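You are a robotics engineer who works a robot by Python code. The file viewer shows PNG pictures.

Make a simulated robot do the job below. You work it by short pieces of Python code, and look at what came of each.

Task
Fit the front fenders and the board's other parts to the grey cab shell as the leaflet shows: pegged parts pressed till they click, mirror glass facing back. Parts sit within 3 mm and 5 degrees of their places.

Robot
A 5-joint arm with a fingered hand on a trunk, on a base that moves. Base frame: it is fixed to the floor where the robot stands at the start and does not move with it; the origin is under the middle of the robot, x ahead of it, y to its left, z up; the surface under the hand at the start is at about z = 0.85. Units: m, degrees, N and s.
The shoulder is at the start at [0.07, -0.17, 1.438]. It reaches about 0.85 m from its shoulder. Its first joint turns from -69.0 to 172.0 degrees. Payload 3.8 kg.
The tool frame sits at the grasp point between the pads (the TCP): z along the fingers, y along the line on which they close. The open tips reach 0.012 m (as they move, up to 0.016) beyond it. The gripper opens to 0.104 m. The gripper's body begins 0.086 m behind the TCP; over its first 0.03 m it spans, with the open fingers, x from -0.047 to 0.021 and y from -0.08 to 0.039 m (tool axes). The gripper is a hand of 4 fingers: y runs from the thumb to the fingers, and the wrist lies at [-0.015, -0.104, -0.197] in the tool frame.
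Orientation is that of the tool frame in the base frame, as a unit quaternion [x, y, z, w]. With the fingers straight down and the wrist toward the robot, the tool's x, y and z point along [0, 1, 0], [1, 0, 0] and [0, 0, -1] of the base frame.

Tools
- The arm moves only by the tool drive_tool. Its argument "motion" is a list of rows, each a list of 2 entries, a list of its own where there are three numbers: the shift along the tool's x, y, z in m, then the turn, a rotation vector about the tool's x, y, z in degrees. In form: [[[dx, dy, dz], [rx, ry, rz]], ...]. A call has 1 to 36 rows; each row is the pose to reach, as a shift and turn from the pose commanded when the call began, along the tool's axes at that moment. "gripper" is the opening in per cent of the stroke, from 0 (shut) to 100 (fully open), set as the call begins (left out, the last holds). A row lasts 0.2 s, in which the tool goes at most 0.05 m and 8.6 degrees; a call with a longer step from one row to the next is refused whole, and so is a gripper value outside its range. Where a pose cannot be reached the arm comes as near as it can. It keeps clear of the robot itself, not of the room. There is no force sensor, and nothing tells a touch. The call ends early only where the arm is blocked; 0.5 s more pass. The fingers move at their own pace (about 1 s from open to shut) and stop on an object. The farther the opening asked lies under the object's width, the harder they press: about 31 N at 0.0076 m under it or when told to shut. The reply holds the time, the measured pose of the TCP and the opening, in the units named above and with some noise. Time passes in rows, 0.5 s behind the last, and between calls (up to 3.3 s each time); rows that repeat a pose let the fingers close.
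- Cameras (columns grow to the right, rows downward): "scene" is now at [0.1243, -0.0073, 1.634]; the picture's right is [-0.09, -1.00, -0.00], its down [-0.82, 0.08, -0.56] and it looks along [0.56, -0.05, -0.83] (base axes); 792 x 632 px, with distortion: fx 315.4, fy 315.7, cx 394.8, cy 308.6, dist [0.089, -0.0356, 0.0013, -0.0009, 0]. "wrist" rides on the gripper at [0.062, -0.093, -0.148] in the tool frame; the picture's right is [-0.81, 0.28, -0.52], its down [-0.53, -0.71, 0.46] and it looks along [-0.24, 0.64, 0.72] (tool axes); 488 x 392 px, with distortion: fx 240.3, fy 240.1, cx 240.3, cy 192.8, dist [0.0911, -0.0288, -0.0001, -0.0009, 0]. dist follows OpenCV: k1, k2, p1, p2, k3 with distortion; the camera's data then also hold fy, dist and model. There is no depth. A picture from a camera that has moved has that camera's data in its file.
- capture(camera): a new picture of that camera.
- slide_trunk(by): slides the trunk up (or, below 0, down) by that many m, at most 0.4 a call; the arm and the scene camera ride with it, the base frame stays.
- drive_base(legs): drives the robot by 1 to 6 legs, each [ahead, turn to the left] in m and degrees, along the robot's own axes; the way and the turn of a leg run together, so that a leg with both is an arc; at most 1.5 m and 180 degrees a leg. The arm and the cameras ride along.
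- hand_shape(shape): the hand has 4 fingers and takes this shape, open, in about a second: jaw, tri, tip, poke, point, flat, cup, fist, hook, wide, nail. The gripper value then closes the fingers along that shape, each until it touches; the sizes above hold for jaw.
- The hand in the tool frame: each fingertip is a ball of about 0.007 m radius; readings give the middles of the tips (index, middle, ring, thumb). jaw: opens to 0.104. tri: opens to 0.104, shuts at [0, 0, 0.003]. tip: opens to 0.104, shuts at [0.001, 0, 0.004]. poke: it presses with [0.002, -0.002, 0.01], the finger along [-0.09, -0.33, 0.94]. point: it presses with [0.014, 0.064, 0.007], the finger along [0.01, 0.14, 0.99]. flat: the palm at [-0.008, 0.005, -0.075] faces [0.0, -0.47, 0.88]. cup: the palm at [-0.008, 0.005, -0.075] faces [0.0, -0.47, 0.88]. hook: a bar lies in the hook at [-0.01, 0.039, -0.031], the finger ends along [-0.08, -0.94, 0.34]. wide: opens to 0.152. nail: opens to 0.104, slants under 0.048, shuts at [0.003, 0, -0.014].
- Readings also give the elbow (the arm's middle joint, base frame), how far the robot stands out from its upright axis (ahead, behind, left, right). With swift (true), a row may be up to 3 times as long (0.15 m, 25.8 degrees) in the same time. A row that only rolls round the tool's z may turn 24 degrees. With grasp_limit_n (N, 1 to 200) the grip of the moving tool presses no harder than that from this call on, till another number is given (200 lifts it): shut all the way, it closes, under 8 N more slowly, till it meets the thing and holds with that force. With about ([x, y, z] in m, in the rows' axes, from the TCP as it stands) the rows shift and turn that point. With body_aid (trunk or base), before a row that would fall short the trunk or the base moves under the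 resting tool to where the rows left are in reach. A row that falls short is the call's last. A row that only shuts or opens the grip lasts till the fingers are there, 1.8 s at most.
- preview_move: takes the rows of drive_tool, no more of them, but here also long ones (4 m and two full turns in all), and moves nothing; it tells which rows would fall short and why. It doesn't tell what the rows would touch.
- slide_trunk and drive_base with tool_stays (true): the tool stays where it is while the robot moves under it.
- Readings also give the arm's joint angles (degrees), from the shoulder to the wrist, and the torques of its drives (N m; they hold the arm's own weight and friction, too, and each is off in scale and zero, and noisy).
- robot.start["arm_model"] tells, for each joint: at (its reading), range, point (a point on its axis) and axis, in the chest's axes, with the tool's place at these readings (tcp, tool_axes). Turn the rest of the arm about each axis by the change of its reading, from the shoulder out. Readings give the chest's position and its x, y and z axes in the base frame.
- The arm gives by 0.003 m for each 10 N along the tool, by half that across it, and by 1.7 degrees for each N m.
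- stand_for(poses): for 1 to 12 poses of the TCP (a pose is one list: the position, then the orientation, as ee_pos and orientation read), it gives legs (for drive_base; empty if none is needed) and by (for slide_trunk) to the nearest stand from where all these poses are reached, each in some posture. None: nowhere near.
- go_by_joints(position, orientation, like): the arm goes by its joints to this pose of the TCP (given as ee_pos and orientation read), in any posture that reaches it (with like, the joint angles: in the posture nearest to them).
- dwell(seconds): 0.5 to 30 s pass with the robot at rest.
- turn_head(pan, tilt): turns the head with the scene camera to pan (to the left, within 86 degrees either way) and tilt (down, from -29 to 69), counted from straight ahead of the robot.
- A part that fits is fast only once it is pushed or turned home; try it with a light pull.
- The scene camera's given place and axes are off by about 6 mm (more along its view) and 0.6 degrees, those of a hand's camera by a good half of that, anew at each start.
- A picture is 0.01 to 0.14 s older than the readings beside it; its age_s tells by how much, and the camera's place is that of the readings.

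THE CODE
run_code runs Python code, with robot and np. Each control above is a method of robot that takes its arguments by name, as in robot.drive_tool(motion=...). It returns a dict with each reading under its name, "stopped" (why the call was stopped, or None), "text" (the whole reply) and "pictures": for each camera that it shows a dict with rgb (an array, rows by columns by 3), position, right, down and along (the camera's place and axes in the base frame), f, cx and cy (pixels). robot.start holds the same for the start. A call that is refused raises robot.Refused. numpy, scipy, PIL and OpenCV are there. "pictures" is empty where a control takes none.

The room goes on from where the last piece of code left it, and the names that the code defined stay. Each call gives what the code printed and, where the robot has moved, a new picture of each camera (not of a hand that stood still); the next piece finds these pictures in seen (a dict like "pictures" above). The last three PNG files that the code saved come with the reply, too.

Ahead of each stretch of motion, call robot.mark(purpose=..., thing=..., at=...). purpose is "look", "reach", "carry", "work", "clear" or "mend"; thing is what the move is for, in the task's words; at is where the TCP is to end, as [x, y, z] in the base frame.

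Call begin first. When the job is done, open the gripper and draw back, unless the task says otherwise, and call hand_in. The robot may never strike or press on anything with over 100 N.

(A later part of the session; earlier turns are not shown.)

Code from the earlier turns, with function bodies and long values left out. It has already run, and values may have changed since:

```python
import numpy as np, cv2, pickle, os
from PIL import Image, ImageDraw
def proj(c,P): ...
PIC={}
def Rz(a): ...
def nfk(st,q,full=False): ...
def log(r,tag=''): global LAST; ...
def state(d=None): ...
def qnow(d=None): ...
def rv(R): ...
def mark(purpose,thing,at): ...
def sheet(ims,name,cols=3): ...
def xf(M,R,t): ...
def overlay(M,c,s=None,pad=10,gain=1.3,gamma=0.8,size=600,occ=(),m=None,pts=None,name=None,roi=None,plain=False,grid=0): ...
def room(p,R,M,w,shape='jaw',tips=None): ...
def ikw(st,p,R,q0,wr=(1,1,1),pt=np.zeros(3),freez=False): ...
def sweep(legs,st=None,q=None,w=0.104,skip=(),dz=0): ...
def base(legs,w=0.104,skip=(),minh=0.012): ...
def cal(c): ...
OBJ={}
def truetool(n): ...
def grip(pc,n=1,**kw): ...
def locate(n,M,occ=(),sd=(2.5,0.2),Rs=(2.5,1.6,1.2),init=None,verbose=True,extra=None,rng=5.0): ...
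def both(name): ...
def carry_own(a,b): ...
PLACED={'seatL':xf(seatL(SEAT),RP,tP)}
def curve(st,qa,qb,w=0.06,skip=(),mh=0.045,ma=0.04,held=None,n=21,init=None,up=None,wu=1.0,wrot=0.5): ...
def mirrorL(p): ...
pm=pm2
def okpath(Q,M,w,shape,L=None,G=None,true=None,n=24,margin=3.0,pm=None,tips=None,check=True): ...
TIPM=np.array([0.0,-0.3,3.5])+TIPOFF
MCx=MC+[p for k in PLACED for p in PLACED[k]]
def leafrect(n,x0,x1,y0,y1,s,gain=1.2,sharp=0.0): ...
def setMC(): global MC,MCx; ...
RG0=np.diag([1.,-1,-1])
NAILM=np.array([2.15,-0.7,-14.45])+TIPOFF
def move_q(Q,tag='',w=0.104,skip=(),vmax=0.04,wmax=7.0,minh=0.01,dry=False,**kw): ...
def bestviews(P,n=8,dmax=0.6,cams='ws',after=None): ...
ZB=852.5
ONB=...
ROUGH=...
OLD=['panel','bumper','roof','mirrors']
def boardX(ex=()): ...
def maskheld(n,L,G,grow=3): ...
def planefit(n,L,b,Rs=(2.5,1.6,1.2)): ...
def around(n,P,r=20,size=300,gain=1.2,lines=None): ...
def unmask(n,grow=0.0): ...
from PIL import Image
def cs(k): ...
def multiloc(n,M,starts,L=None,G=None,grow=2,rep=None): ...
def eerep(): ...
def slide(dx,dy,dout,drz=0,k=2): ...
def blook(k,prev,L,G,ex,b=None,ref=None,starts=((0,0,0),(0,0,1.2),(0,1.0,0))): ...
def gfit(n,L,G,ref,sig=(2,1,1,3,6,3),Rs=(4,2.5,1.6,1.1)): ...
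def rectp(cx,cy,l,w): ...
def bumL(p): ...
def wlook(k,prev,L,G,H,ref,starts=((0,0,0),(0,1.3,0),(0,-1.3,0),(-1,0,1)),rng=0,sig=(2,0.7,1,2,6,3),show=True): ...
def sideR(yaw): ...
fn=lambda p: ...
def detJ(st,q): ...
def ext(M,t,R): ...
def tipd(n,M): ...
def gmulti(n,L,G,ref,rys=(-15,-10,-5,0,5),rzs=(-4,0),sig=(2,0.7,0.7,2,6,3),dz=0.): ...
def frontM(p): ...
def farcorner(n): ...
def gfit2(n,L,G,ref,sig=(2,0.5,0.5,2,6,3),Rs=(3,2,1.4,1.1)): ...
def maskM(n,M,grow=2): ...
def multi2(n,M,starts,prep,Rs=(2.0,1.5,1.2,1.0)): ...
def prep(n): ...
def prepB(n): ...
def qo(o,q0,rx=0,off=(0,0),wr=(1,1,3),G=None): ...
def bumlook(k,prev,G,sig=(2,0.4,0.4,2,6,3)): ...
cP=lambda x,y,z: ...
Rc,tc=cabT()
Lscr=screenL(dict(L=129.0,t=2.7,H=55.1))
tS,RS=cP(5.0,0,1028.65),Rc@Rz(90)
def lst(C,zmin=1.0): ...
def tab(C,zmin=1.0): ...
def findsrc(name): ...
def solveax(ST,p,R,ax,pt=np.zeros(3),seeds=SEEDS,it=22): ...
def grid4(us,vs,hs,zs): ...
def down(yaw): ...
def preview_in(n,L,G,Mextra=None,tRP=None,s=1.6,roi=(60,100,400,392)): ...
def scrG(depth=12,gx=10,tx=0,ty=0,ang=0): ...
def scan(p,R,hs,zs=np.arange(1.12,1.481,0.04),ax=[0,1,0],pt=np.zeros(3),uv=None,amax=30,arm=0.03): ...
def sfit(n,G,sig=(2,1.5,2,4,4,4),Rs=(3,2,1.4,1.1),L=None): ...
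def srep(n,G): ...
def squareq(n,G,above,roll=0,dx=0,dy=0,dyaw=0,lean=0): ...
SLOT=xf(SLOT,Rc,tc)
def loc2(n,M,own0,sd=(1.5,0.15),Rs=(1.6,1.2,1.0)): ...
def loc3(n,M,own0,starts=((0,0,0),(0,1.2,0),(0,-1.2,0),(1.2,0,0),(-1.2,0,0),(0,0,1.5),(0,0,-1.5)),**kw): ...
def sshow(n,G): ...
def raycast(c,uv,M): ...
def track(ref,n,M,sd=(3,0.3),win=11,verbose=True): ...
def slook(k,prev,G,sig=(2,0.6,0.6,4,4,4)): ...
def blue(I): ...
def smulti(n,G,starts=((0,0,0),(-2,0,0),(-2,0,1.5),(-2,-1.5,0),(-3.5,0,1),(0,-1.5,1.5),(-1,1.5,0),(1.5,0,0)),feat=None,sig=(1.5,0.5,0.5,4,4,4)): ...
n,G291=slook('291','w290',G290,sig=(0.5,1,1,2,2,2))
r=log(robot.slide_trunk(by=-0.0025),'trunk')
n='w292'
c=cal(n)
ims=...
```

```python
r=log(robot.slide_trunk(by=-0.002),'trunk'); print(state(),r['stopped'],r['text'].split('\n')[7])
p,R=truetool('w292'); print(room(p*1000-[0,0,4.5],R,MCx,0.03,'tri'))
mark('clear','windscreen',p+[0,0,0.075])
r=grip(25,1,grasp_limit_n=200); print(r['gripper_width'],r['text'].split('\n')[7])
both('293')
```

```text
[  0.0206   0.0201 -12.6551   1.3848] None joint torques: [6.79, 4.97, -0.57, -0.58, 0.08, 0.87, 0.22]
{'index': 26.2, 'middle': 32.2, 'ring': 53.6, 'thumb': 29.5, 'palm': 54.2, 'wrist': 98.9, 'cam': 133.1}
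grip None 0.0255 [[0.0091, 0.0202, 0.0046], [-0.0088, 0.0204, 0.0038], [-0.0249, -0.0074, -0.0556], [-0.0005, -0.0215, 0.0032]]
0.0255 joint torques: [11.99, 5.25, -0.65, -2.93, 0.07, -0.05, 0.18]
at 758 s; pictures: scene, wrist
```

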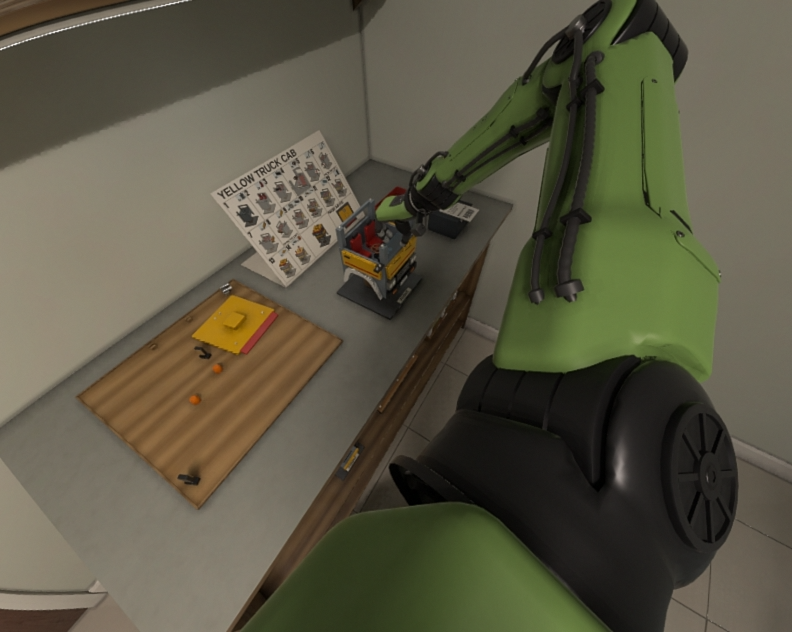

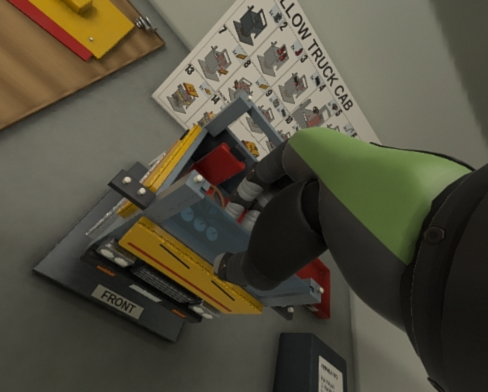

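```python
PLACED['screen']=xf(Lscr,RS,tS); ONB.pop('screen',None); setMC()
for nme in ['mirrorL','gripG','solveax','scan','down','finec','bgrid','toolfor','boardX','setMC','descend']:
    print(findsrc(nme))
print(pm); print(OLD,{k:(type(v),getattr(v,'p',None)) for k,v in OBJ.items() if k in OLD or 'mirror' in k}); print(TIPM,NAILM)
```

```text
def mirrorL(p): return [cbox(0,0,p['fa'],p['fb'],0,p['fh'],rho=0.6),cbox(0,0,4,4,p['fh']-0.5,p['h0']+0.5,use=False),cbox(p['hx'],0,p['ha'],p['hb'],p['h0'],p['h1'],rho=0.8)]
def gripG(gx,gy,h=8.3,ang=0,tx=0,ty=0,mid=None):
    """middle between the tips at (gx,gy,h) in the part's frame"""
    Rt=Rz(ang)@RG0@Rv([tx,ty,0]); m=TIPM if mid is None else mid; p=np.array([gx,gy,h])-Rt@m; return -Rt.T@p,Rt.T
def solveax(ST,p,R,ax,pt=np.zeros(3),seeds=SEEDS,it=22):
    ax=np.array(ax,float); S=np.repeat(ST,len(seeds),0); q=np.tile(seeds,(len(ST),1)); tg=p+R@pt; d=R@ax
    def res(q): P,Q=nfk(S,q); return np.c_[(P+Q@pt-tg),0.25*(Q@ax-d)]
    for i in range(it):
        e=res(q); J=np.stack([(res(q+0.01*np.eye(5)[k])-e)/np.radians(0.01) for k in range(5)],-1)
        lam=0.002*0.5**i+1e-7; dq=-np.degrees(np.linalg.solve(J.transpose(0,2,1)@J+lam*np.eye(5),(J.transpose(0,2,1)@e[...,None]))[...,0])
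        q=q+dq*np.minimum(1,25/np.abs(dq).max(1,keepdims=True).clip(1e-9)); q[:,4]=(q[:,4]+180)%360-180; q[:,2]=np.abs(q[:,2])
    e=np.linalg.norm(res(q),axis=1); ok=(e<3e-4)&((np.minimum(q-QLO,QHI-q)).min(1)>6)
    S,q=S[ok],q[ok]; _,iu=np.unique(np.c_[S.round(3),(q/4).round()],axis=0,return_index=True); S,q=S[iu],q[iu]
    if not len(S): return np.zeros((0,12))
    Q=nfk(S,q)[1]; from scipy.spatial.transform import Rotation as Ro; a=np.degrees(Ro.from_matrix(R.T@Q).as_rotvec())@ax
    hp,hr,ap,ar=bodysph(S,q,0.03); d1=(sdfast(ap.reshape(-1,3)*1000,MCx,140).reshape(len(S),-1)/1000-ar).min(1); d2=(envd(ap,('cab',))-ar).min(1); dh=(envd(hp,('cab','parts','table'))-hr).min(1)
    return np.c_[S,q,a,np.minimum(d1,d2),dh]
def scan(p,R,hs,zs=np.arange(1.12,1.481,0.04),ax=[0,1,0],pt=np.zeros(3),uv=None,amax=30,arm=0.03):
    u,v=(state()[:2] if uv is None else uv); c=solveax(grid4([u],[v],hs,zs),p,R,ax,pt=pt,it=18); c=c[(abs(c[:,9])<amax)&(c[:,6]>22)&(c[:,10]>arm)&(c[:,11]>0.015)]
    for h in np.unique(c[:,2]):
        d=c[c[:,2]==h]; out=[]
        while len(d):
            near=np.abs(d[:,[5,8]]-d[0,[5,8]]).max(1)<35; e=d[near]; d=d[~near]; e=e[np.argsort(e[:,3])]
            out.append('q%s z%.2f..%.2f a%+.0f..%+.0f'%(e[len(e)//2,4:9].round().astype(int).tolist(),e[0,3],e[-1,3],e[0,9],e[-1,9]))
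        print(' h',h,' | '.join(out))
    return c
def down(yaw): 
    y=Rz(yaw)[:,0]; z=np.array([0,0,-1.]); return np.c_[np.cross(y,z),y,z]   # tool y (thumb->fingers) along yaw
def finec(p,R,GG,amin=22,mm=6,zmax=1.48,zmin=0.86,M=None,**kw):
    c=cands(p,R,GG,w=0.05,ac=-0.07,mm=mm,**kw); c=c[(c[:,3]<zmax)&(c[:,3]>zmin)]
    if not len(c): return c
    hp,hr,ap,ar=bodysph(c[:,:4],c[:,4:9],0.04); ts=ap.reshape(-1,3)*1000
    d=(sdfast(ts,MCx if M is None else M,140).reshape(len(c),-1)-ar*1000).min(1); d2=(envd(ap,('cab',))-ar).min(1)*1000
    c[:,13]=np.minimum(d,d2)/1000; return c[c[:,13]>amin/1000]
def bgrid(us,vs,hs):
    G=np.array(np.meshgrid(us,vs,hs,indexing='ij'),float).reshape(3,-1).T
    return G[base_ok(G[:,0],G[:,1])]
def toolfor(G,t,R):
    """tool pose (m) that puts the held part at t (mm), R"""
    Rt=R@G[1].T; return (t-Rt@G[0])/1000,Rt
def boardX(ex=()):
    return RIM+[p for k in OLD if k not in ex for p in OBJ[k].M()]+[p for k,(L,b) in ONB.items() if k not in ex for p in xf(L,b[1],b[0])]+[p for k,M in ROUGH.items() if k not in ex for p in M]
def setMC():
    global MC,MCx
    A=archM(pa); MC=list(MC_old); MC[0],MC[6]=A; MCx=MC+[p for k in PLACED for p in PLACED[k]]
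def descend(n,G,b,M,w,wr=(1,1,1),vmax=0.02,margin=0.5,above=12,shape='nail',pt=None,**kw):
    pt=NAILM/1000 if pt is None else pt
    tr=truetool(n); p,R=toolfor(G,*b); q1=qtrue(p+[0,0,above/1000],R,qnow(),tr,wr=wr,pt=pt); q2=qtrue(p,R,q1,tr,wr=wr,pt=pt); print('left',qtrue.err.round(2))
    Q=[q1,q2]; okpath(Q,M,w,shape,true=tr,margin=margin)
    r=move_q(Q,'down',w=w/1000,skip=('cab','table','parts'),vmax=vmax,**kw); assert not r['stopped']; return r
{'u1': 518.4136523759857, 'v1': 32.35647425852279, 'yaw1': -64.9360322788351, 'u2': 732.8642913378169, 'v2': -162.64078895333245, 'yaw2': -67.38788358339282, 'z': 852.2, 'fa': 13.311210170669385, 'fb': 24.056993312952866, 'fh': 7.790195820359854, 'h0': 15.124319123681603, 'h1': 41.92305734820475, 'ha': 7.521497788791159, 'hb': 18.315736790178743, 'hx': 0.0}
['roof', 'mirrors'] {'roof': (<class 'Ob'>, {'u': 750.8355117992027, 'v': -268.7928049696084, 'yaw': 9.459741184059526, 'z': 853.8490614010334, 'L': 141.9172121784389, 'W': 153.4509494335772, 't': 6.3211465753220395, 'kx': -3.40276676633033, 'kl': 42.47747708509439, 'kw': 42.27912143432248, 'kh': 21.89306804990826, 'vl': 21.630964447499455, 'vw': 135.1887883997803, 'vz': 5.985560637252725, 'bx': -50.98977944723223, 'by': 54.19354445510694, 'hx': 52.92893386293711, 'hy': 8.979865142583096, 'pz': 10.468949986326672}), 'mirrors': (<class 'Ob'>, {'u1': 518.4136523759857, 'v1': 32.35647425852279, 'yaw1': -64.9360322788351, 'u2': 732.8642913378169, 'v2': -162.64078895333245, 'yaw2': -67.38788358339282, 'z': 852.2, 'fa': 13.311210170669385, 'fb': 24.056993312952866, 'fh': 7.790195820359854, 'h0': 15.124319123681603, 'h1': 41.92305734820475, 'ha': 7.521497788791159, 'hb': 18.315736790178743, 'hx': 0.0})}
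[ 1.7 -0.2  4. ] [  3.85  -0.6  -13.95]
at 758 s; pictures: none, as the robot has not moved
```

```python
for nme in ['cands','pc','qtrue','base','curve','finecurve']:
    print(findsrc(nme))
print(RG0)
```

```text
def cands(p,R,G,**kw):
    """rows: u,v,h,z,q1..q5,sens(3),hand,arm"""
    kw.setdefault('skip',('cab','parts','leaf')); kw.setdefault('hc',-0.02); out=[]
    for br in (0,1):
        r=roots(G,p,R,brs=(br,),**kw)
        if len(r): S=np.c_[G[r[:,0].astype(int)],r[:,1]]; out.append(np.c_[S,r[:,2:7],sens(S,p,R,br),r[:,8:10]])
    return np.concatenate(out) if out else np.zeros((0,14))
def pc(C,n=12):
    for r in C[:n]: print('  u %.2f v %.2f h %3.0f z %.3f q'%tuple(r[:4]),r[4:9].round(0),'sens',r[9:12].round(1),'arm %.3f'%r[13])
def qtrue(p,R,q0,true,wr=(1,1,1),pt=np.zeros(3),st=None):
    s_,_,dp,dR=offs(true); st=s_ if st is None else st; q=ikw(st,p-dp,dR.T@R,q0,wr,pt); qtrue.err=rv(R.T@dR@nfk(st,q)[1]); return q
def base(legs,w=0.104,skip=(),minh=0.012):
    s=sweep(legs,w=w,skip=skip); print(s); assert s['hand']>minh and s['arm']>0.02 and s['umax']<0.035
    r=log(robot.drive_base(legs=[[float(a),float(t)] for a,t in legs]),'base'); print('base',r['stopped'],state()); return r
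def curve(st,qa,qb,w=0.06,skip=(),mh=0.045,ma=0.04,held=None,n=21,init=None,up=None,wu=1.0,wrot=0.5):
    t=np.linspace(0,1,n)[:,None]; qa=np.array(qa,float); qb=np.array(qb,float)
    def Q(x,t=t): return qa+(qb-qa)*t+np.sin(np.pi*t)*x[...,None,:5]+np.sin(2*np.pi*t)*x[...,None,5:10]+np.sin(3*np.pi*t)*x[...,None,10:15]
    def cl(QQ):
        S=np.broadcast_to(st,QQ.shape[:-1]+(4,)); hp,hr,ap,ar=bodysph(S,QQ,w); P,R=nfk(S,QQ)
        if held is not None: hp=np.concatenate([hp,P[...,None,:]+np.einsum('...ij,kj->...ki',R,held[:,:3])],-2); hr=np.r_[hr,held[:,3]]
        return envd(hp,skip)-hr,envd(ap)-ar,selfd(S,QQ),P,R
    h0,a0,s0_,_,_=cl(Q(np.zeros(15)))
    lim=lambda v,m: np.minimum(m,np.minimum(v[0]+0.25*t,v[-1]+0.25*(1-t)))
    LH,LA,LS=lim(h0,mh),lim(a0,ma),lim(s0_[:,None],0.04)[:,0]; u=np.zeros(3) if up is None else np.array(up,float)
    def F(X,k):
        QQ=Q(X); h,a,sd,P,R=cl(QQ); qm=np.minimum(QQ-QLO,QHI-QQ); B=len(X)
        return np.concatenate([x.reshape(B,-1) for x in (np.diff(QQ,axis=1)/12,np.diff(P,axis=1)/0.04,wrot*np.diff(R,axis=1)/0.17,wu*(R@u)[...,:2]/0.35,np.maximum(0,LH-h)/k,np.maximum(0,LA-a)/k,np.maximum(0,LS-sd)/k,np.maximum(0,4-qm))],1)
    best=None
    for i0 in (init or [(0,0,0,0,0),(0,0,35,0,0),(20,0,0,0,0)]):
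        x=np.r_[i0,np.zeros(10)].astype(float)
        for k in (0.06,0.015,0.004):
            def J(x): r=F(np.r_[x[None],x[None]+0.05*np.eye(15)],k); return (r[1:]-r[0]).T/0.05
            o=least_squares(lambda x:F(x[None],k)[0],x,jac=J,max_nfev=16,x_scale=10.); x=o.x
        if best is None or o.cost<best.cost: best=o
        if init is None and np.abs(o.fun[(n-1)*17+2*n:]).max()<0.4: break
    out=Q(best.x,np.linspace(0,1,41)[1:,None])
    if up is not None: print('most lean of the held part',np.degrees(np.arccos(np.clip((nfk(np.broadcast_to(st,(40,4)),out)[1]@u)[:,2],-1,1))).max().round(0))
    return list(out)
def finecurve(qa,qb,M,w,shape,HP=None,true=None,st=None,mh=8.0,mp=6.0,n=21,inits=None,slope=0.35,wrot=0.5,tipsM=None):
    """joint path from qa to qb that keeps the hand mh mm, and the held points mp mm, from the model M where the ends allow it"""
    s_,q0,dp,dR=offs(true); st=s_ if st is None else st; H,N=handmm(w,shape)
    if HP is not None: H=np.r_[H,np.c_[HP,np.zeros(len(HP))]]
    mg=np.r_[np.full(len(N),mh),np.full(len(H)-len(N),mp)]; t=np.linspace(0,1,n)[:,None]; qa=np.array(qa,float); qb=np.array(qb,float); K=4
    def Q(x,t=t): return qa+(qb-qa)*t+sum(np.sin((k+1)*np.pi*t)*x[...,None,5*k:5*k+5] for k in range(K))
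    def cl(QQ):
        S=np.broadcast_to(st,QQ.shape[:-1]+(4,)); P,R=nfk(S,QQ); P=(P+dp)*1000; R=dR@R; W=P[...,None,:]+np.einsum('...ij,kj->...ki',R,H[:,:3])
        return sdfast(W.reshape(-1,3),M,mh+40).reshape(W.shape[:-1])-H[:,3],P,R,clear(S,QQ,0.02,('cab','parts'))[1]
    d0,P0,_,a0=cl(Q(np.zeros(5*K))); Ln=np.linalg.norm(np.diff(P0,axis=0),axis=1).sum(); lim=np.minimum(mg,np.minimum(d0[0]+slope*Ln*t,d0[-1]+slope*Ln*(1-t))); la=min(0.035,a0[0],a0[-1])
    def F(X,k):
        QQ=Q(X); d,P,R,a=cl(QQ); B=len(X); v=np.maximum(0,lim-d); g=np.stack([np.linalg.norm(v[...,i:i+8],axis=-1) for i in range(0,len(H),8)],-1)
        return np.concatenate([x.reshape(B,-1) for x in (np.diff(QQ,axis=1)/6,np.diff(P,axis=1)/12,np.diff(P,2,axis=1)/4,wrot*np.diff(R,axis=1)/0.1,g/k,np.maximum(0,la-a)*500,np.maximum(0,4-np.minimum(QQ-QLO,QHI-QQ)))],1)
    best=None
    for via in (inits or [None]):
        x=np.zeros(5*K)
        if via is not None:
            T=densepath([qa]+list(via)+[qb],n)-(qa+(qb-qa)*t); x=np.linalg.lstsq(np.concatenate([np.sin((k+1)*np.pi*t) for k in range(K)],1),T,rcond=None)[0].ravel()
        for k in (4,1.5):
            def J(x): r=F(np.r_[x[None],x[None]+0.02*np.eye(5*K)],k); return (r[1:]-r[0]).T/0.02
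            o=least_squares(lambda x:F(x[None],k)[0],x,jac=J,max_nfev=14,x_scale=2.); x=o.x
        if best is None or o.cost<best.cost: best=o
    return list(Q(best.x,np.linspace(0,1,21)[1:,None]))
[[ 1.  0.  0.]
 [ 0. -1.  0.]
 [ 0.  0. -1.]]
at 758 s; pictures: none, as the robot has not moved
```

```python
Lmir=mirrorL(pm)
bM1=(np.array([pm['u1'],pm['v1'],ZB]),Rz(pm['yaw1'])); bM2=(np.array([pm['u2'],pm['v2'],ZB]),Rz(pm['yaw2']))
tML=cP(7.6,90.5,1037); tMR=cP(7.6,-90.5,1037); print(tML,tMR,rv(Rc))
zs_=np.arange(1.20,1.481,0.02)
def tipat(t,R,h=35): 
    Rt=R@down(0); return (t+R@np.array([0,0,h])-Rt@TIPM)/1000,Rt
for nm,(t,R),hs in [('pick1',bM1,np.arange(50,76,2.5)),('pick2',bM2,np.arange(25,56,2.5)),('L',(tML,Rc),np.arange(-25,11,2.5)),('R',(tMR,Rc),np.arange(-25,21,2.5))]:
    print(nm); p,Rt=tipat(t,R); c=scan(p,Rt,hs,zs_,pt=TIPM/1000,amax=25)
```

```text
[ 429.3481 -502.0498 1037.    ] [ 427.3427 -683.0386 1037.    ] [ 0.      0.     -0.6348]
pick1
 h 60.0 q[-10, 28, 92, -107, 122] z1.44..1.48 a-1..-10
 h 62.5 q[-19, 31, 102, -104, 134] z1.38..1.48 a+13..-2
 h 65.0 q[-26, 35, 109, -103, 144] z1.36..1.48 a+20..+4
 h 67.5 q[-31, 36, 110, -100, 151] z1.36..1.48 a+23..+8
 h 70.0 q[-32, 36, 106, -96, 154] z1.38..1.48 a+22..+11
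 h 72.5 q[-33, 35, 102, -92, 156] z1.42..1.48 a+20..+13
 h 75.0 q[-37, 36, 103, -91, 161] z1.44..1.48 a+20..+16
pick2
 h 30.0 q[18, 39, 92, -95, 96] z1.24..1.24 a+20..+20
 h 32.5 q[21, 40, 84, -98, 91] z1.24..1.28 a+8..+14
 h 35.0 q[22, 40, 77, -99, 88] z1.24..1.32 a+1..+9
 h 37.5 q[23, 41, 70, -99, 86] z1.24..1.36 a-5..+7 | q[2, 42, 81, -72, 116] z1.36..1.36 a+25..+25
 h 40.0 q[22, 41, 62, -94, 87] z1.26..1.40 a-10..+6 | q[3, 41, 71, -69, 114] z1.40..1.40 a+20..+20
 h 42.5 q[25, 42, 55, -95, 83] z1.26..1.42 a-15..+1 | q[0, 42, 68, -64, 119] z1.42..1.42 a+21..+21
 h 45.0 q[25, 42, 45, -87, 85] z1.28..1.46 a-19..+6 | q[6, 40, 54, -61, 113] z1.44..1.46 a+22..+14
 h 47.5 q[27, 43, 39, -87, 82] z1.28..1.48 a-23..+5 | q[5, 40, 48, -56, 115] z1.46..1.48 a+22..+15
 h 50.0 q[28, 44, 29, -81, 82] z1.32..1.48 a-24..-1 | q[-2, 42, 52, -52, 126] z1.46..1.48 a+25..+21
 h 52.5 q[31, 46, 25, -83, 78] z1.36..1.38 a-23..-21 | q[-8, 43, 54, -49, 133] z1.48..1.48 a+24..+24
L
 h -20.0 q[-40, 135, 94, 18, 124] z1.20..1.34 a+13..-9
 h -17.5 q[-41, 129, 91, 21, 123] z1.20..1.38 a+20..-14
 h -15.0 q[-42, 124, 88, 24, 122] z1.24..1.40 a+24..-15
 h -12.5 q[-45, 119, 89, 20, 118] z1.30..1.42 a+23..-18
 h -10.0 q[-46, 114, 86, 22, 116] z1.34..1.42 a+23..-2
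 h -7.5 q[-49, 110, 88, 14, 111] z1.38..1.44 a+21..-2
 h -5.0 q[-50, 106, 87, 14, 108] z1.40..1.46 a+22..-4
 h -2.5 q[-49, 101, 80, 25, 110] z1.42..1.46 a+23..+9
 h 0.0 q[-56, 104, 106, -36, 90] z1.44..1.48 a+23..+8
 h 2.5 q[-51, 93, 77, 24, 105] z1.46..1.48 a+22..+16
 h 5.0 q[-50, 89, 70, 33, 106] z1.48..1.48 a+21..+21
R
 h -22.5 q[-50, 139, 65, 25, 111] z1.20..1.28 a-14..-24
 h -20.0 q[-50, 135, 64, 26, 110] z1.20..1.30 a-10..-23
 h -17.5 q[-50, 131, 59, 33, 111] z1.20..1.32 a-6..-21
 h -15.0 q[-51, 126, 58, 34, 109] z1.20..1.34 a-3..-21
 h -12.5 q[-51, 123, 54, 40, 110] z1.20..1.36 a+0..-21
 h -10.0 q[-52, 118, 52, 40, 109] z1.20..1.38 a+3..-22
 h -7.5 q[-51, 115, 48, 46, 109] z1.20..1.40 a+5..-24
 h -5.0 q[-52, 112, 43, 51, 110] z1.20..1.40 a+6..-16
 h -2.5 q[-52, 108, 42, 51, 108] z1.20..1.42 a+8..-17
 h 0.0 q[-53, 104, 41, 51, 106] z1.22..1.44 a+9..-20
 h 2.5 q[-53, 101, 40, 50, 104] z1.26..1.44 a+9..-14
 h 5.0 q[-53, 97, 39, 49, 102] z1.28..1.46 a+9..-16
 h 7.5 q[-54, 93, 38, 47, 100] z1.32..1.48 a+7..-20
 h 10.0 q[-54, 89, 37, 45, 97] z1.34..1.48 a+6..-15
 h 12.5 q[-53, 87, 33, 49, 97] z1.36..1.48 a+5..-12
 h 15.0 q[-53, 83, 32, 46, 94] z1.40..1.48 a+2..-10
 h 17.5 q[-53, 80, 31, 44, 91] z1.42..1.48 a-0..-8
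 h 20.0 q[-52, 77, 27, 47, 91] z1.44..1.48 a-2..-8
at 758 s; pictures: none, as the robot has not moved
```

```python
r=log(robot.slide_trunk(by=float(1.462-state()[3])),'trunk'); print(state(),r['stopped'])
both('294')
p,Rt=tipat(*bM1); 
c=scan(p,Rt,np.arange(59,68,1.0),np.array([1.46]),pt=TIPM/1000,amax=25)
print(sweep([[0,75.5]],w=0.104))
```

```text
[  0.024    0.0187 -12.6494   1.4621] None
 h 59.0 q[-7, 27, 89, -109, 118] z1.46..1.46 a-10..-10
 h 60.0 q[-11, 28, 92, -106, 122] z1.46..1.46 a-5..-5
 h 61.0 q[-13, 29, 94, -105, 126] z1.46..1.46 a-2..-2
 h 62.0 q[-16, 29, 96, -103, 129] z1.46..1.46 a+0..+0
 h 63.0 q[-18, 30, 97, -101, 133] z1.46..1.46 a+3..+3
 h 64.0 q[-20, 31, 98, -100, 135] z1.46..1.46 a+5..+5
 h 65.0 q[-22, 31, 99, -99, 138] z1.46..1.46 a+6..+6
 h 66.0 q[-24, 32, 100, -98, 141] z1.46..1.46 a+8..+8
 h 67.0 q[-25, 32, 100, -97, 144] z1.46..1.46 a+9..+9
{'hand': 0.045, 'arm': 0.066, 'umax': 0.024, 'end': array([ 0.024 ,  0.0187, 62.8506,  1.4621])}
at 759 s; pictures: scene, wrist
```

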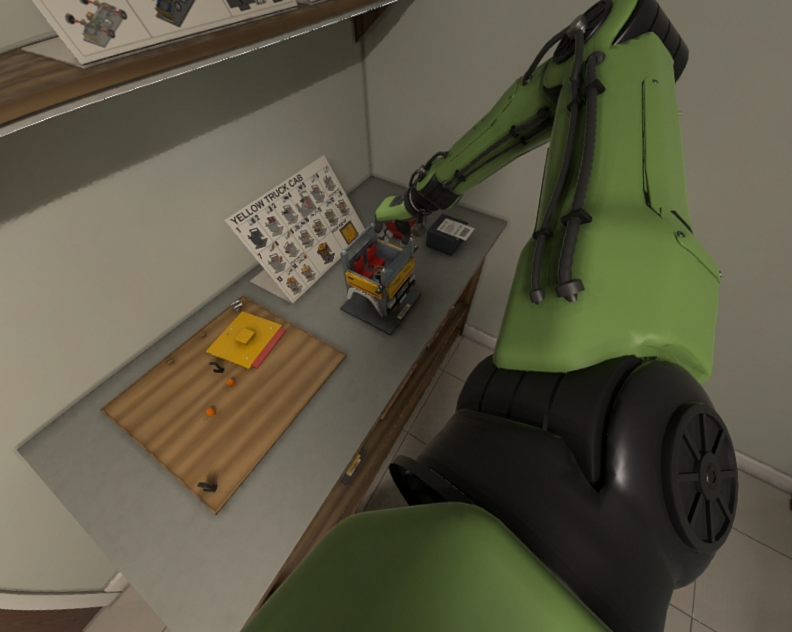

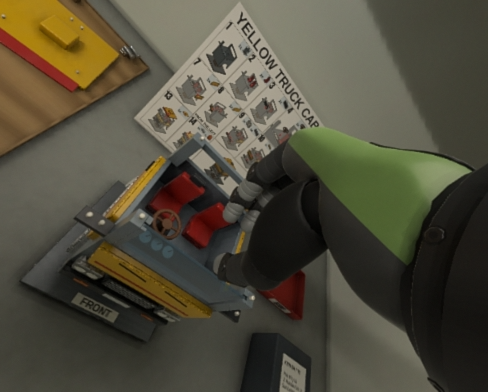

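```python
p,Rt=tipat(*bM1); mark('reach','mirror',p)
r=base([[0,75.5/0.99]],w=0.03)
r=log(robot.hand_shape(shape='tip'),'shape'); print(r['fingertips'],r['gripper_width'])
c=scan(p,Rt,np.array([state()[2]]),np.array([state()[3]]),pt=TIPM/1000,amax=25); print(c)
```

```text
{'hand': 0.046, 'arm': 0.066, 'umax': 0.024, 'end': array([ 0.024 ,  0.0187, 63.6133,  1.4621])}
base None [ 0.0247  0.0173 63.1355  1.4617]
[[0.0014, 0.0581, 0.0014], [-0.0092, -0.0037, -0.0428], [-0.0257, -0.0072, -0.0553], [0.0002, -0.0595, 0.0015]] 0.0983
 h 63.082737242424166 q[-18, 30, 97, -101, 132] z1.46..1.46 a+2..+2
[[   0.0245    0.0179   63.0827    1.4617  -17.7332   29.7865   96.5933 -101.4468  132.317     2.4313    0.07      0.4152]]
at 764 s; pictures: scene, wrist
```

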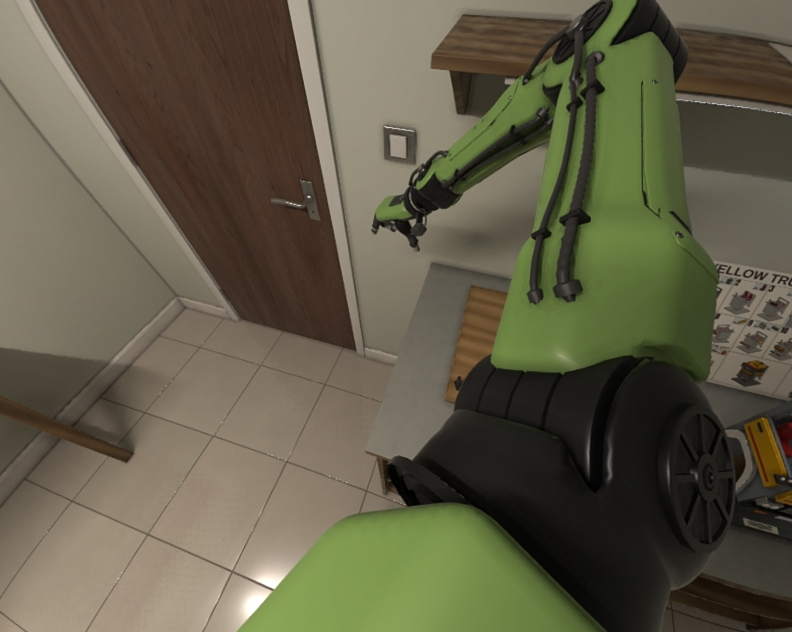

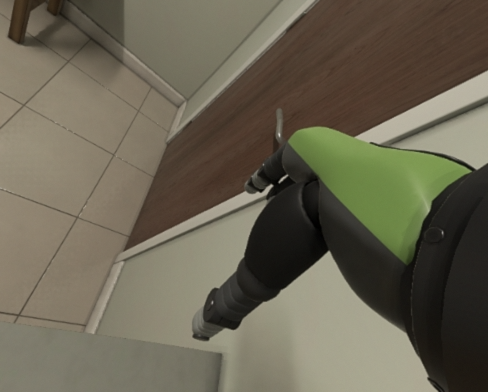

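```python
qg=c[0,4:9]; Rg=nfk(state(),qg)[1]; pg=nfk(state(),qg)[0]
qa=ikw(state(),pg+[0,0,0.038],Rg,qg,(1,0.2,1),TIPM/1000); print(qa.round(1),rv(Rg.T@nfk(state(),qa)[1]).round(1))
Q=curve(state(),qnow(),qa,w=0.06,skip=('parts',),mh=0.04)
move_q(Q,'to mirror',w=0.04,skip=('parts',),dry=True)
okpath(Q,boardX(),40,'tip')
P=np.array([nfk(state(),q)[0] for q in Q]); print(P[::5].round(3))
```

```text
[ -21.8   32.8  106.5 -105.3  137.2] [-0.4  4.9 -0.1]
[23] rows {'hand': 0.066, 'at': 0.99, 'arm': 0.069, 'self': 0.153, 'qm': 9.7} every row is in reach
room {} qm 9.7
[[0.704 0.254 1.143]
 [0.69  0.22  1.113]
 [0.672 0.188 1.085]
 [0.654 0.155 1.057]
 [0.633 0.123 1.028]
 [0.608 0.095 1.001]
 [0.58  0.07  0.974]
 [0.549 0.046 0.947]]
at 766 s; pictures: scene, wrist
```

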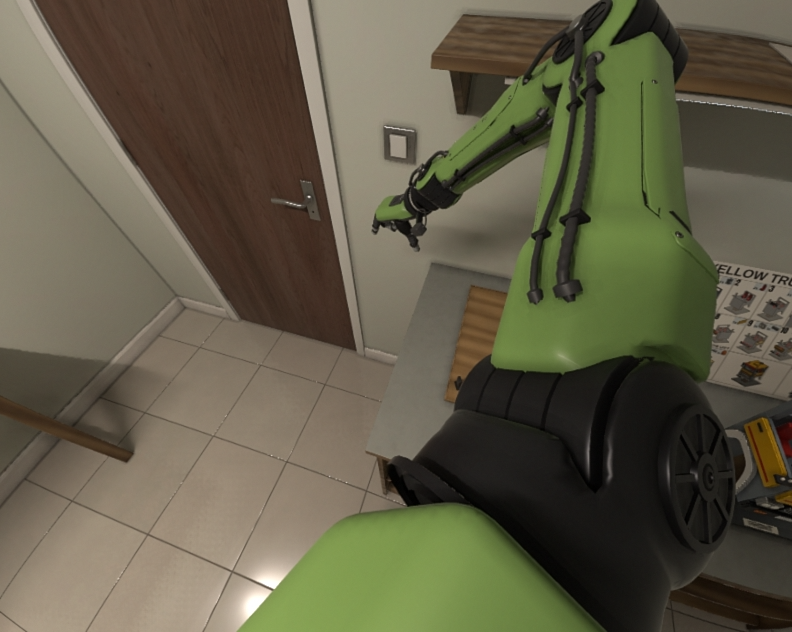

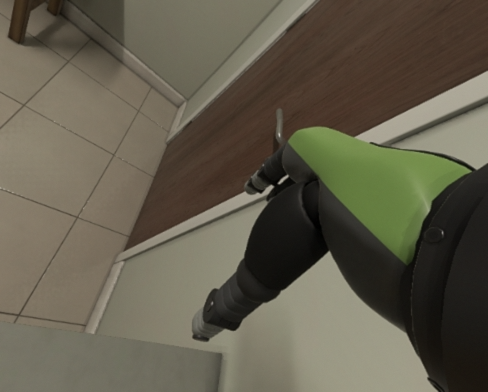

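```python
r=move_q(Q,'to mirror',w=0.04,skip=('parts',),gripper=30); assert not r['stopped']; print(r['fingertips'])
both('295'); n='w295'
print(findsrc('planefit')); print(findsrc('blook')); print(findsrc('overlay'));print(findsrc('around'))
```

```text
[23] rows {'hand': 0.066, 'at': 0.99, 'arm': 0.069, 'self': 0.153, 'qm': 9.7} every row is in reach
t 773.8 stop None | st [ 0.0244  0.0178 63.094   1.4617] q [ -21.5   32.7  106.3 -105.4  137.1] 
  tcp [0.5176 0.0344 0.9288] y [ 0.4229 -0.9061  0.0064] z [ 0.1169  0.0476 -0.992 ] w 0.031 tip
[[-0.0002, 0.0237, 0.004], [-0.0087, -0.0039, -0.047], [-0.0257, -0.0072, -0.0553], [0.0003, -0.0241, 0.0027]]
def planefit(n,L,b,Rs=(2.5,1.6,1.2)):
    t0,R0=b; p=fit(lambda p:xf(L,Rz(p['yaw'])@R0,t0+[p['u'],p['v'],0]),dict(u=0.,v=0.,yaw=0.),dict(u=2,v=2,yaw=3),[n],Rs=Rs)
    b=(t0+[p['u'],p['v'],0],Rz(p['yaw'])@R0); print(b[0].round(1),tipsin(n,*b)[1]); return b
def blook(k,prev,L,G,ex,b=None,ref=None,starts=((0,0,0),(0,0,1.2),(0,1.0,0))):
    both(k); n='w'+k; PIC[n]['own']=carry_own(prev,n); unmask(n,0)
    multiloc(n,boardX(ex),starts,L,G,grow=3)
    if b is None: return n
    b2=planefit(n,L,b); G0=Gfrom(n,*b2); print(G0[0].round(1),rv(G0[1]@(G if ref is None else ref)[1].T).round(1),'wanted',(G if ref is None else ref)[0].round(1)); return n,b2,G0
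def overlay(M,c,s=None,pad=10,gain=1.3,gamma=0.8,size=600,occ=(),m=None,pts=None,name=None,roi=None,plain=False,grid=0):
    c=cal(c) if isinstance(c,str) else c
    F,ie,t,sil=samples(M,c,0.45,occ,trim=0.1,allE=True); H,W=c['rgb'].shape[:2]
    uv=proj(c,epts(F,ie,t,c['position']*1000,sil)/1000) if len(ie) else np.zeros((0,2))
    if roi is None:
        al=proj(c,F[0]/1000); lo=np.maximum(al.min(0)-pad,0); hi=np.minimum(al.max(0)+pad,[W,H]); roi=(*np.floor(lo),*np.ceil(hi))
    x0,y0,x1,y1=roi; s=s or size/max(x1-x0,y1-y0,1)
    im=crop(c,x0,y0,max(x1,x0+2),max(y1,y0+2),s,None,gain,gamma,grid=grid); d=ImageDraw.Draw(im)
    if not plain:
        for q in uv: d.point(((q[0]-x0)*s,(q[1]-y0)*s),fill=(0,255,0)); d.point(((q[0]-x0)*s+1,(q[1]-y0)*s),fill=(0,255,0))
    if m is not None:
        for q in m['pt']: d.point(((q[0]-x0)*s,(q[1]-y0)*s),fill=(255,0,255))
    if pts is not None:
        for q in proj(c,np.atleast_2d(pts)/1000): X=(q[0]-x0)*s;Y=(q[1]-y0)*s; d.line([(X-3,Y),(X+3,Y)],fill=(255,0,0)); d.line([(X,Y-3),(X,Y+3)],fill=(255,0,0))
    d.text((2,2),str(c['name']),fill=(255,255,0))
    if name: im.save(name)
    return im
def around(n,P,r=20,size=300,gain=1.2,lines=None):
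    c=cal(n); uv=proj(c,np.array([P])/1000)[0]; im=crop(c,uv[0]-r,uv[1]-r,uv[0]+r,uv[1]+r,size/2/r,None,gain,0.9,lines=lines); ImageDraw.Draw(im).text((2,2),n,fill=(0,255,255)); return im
at 774 s; pictures: scene, wrist
```

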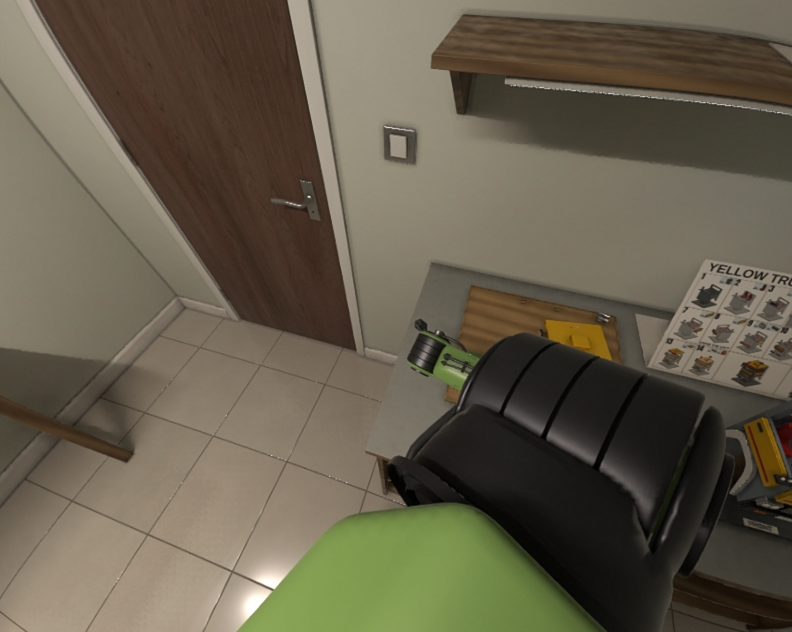

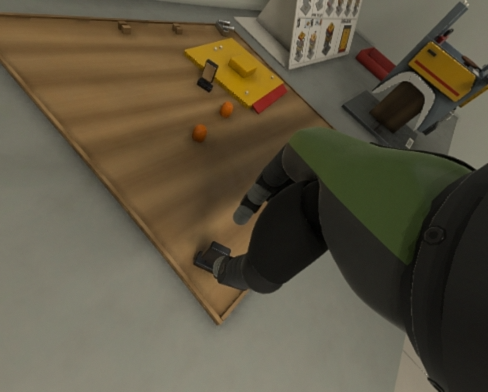

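```python
n='w295'; PIC[n]['own']=np.zeros(6); unmask(n,0)
M1=xf(Lmir,bM1[1],bM1[0]); M2=xf(Lmir,bM2[1],bM2[0])
ims=[overlay(M1,n,size=450,gain=2.0,pad=14),overlay(M1,n,size=450,gain=2.2,pad=14,plain=True),overlay(M2,n,size=450,gain=1.6,pad=10),overlay(M2,n,size=450,gain=1.6,pad=10,plain=True)]
sheet(ims,'/workdir/a.png',4)
print(cal(n)['position']); print(findsrc('bestviews'))
```

```text
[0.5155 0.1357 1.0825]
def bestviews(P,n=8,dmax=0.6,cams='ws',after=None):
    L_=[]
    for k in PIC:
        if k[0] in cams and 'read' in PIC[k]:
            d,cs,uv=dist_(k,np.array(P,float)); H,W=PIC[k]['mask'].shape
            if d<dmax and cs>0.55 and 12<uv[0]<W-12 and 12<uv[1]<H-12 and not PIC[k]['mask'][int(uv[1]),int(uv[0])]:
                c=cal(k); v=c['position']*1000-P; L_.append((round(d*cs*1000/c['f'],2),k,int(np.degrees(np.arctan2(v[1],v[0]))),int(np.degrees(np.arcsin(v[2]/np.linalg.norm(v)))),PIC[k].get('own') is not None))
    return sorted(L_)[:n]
at 774 s; pictures: a.png
```

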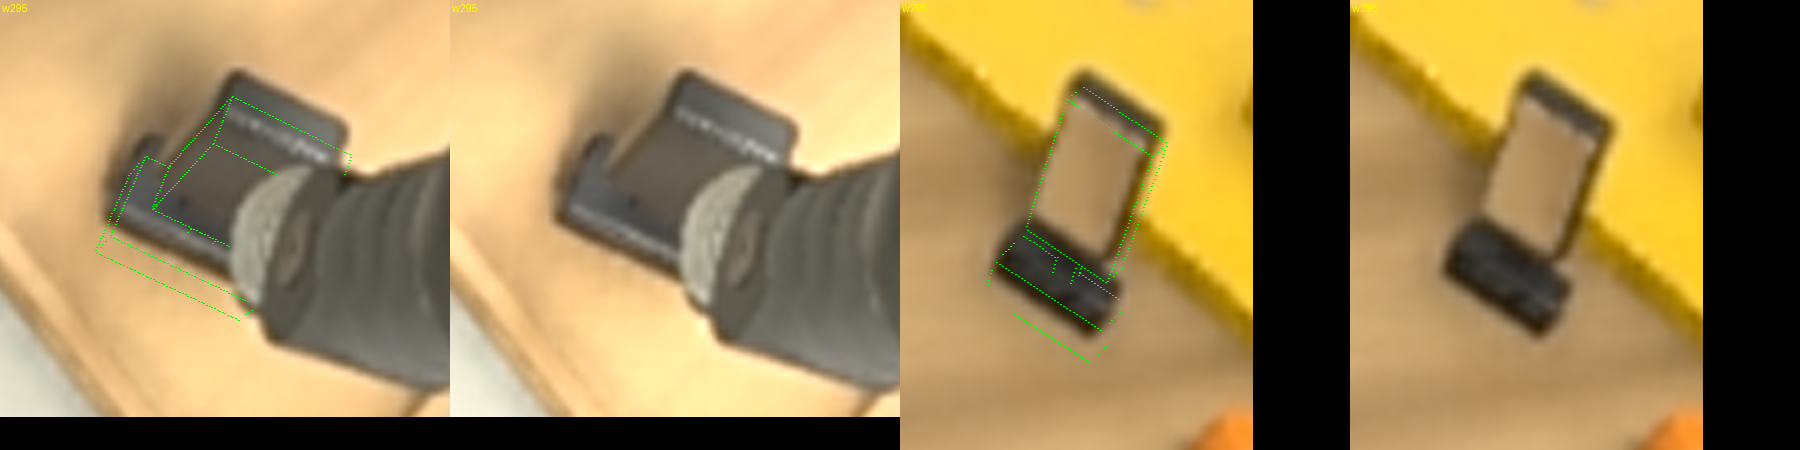

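```python
ims=[]
for b in (bM1,bM2):
    P=b[0]+[0,0,25]; L_=bestviews(P,400,dmax=1.2); seen_={}
    for e in L_:
        key=int(((e[2]+360)%360)//30)
        if key not in seen_: seen_[key]=e
    print(sorted(seen_.items()))
    for key,e in sorted(seen_.items()):
        im=around(e[1],P,r=int(32/e[0])+1,size=250,gain=1.5); ImageDraw.Draw(im).text((2,14),'az %d el %d'%(e[2],e[3]),fill=(255,0,0)); ims.append(im)
    while len(ims)%7: ims.append(Image.new('RGB',(250,250)))
sheet(ims,'/workdir/a.png',7)
```

```text
[(0, (np.float64(0.63), 'w177', 25, 40, True)), (3, (np.float64(0.92), 'w295', 91, 63, True)), (5, (np.float64(1.95), 's215', 174, 51, False)), (6, (np.float64(1.39), 's218', -164, 51, False)), (7, (np.float64(0.96), 'w43', -140, 38, True)), (8, (np.float64(1.65), 'w114', -103, 60, False)), (9, (np.float64(0.75), 'w58', -63, 45, True)), (10, (np.float64(0.81), 'w57', -60, 49, True))]
[(3, (np.float64(1.01), 'w177', 108, 24, True)), (4, (np.float64(0.67), 'w121', 120, 38, True)), (5, (np.float64(0.89), 'w254', 170, 31, True)), (6, (np.float64(0.99), 'w258', -176, 30, True)), (7, (np.float64(2.12), 'w74', -121, 37, True)), (8, (np.float64(1.33), 'w3', -119, 51, True))]
at 774 s; pictures: a.png
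```

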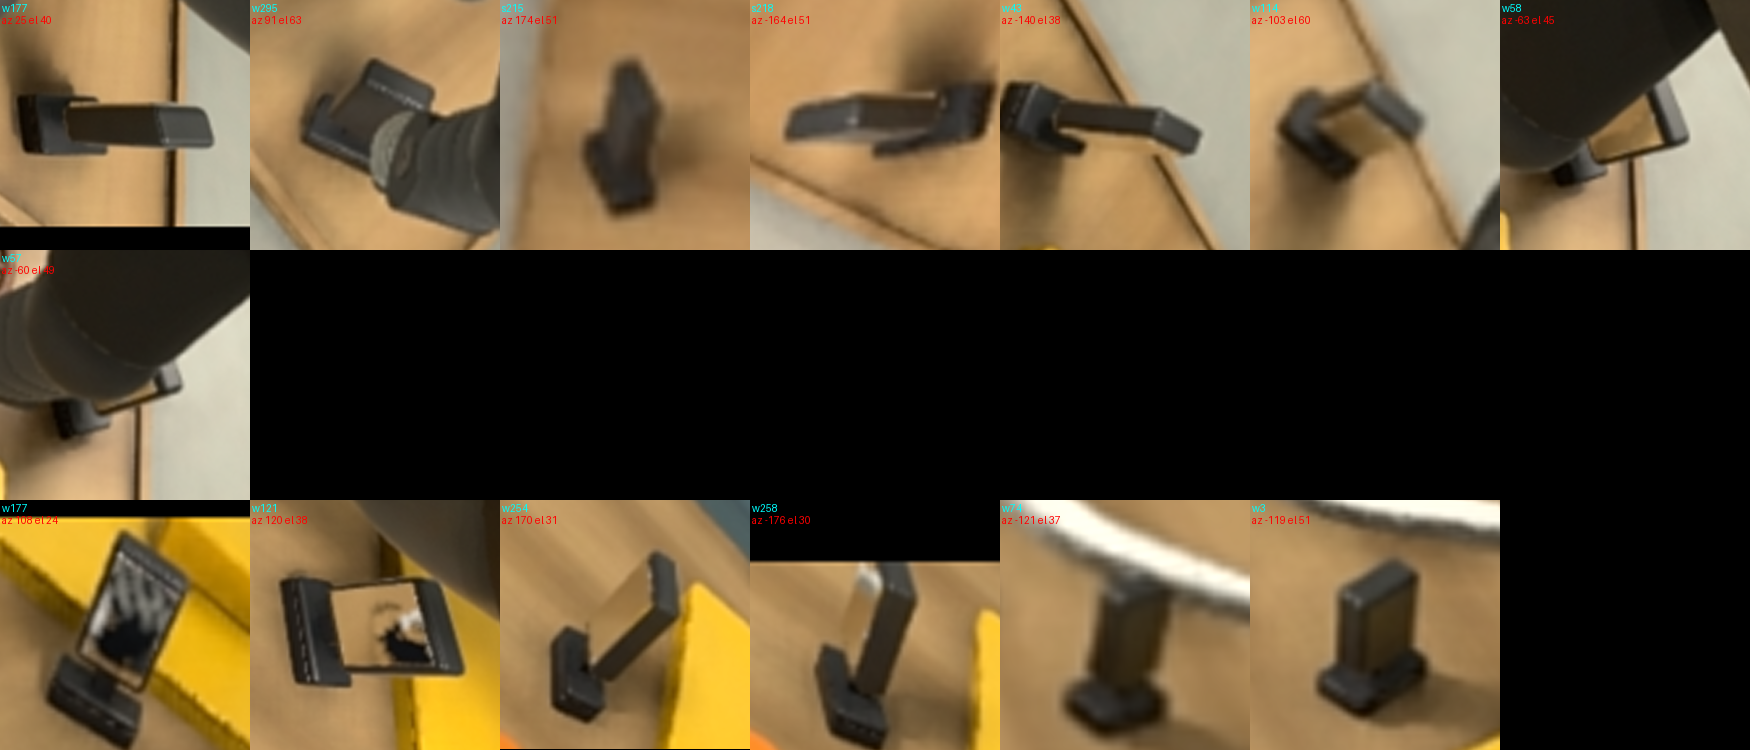

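```python
bM2=(bM2[0],Rz(pm['yaw2']+180))
OLD[:]=['roof']; ONB['mirror1']=(Lmir,bM1); ONB['mirror2']=(Lmir,bM2)
print(list(ROUGH.keys()))
n='w295'; PIC[n]['own']=np.zeros(6); unmask(n,0)
MB=boardX(('mirror1','horn','blocks'))
locate(n,MB,rng=7)
multiloc(n,MB,[(0,0,0),(0,0,1.5),(0,0,-1.5),(1.5,0,0),(-1.5,0,0),(0,1.5,0),(0,-1.5,0)])
overlay(boardX()+MCx,n,size=1300,name='/workdir/a.png',roi=(0,0,488,392))
b1=planefit(n,Lmir,bM1); print(rv(b1[1]))
sheet([overlay(xf(Lmir,b1[1],b1[0]),n,size=500,gain=2.0,pad=14)],'/workdir/b.png',1)
```

```text
['beacon1', 'beacon2', 'horn', 'blocks']
w295 n 337 mad 0.23 true-cam [-0.5 -0.3 -3.9] [ 0.07  0.01 -0.06] true-ee [-1.1 -2.3 -3.5] true-fk [-0.5 -0.3 -3.9]
w295 (0, 0, 0) score 313 n 531 mad 0.23 true-fk [-0.3 -0.7 -4.5] [ 0.06 -0.04 -0.06]
w295 (0, 0, 1.5) score 312 n 532 mad 0.24 true-fk [-0.5 -0.6 -4.2] [ 0.08 -0.02 -0.05]
w295 (0, 0, -1.5) score 314 n 529 mad 0.23 true-fk [-0.3 -0.8 -4.6] [ 0.05 -0.05 -0.06]
w295 (1.5, 0, 0) score 315 n 530 mad 0.22 true-fk [-0.3 -0.8 -4.4] [ 0.07 -0.03 -0.06]
w295 (-1.5, 0, 0) score 315 n 532 mad 0.23 true-fk [-0.5 -0.8 -4.4] [ 0.07 -0.03 -0.04]
w295 (0, 1.5, 0) score 313 n 529 mad 0.23 true-fk [-0.4 -0.6 -4.4] [ 0.06 -0.03 -0.06]
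w295 (0, -1.5, 0) score 312 n 531 mad 0.25 true-fk [-0.4 -0.8 -4.4] [ 0.07 -0.04 -0.05]
u=0.73(0.14) v=0.58(0.13) yaw=-0.16(1.04)
   w295:n69/0.62
[519.1  32.9 852.5] [[23.9, -0.6, 68.1], [-23.9, -0.3, 69.2]]
[  0.       0.     -65.0999]
at 774 s; pictures: a.png, b.png
```

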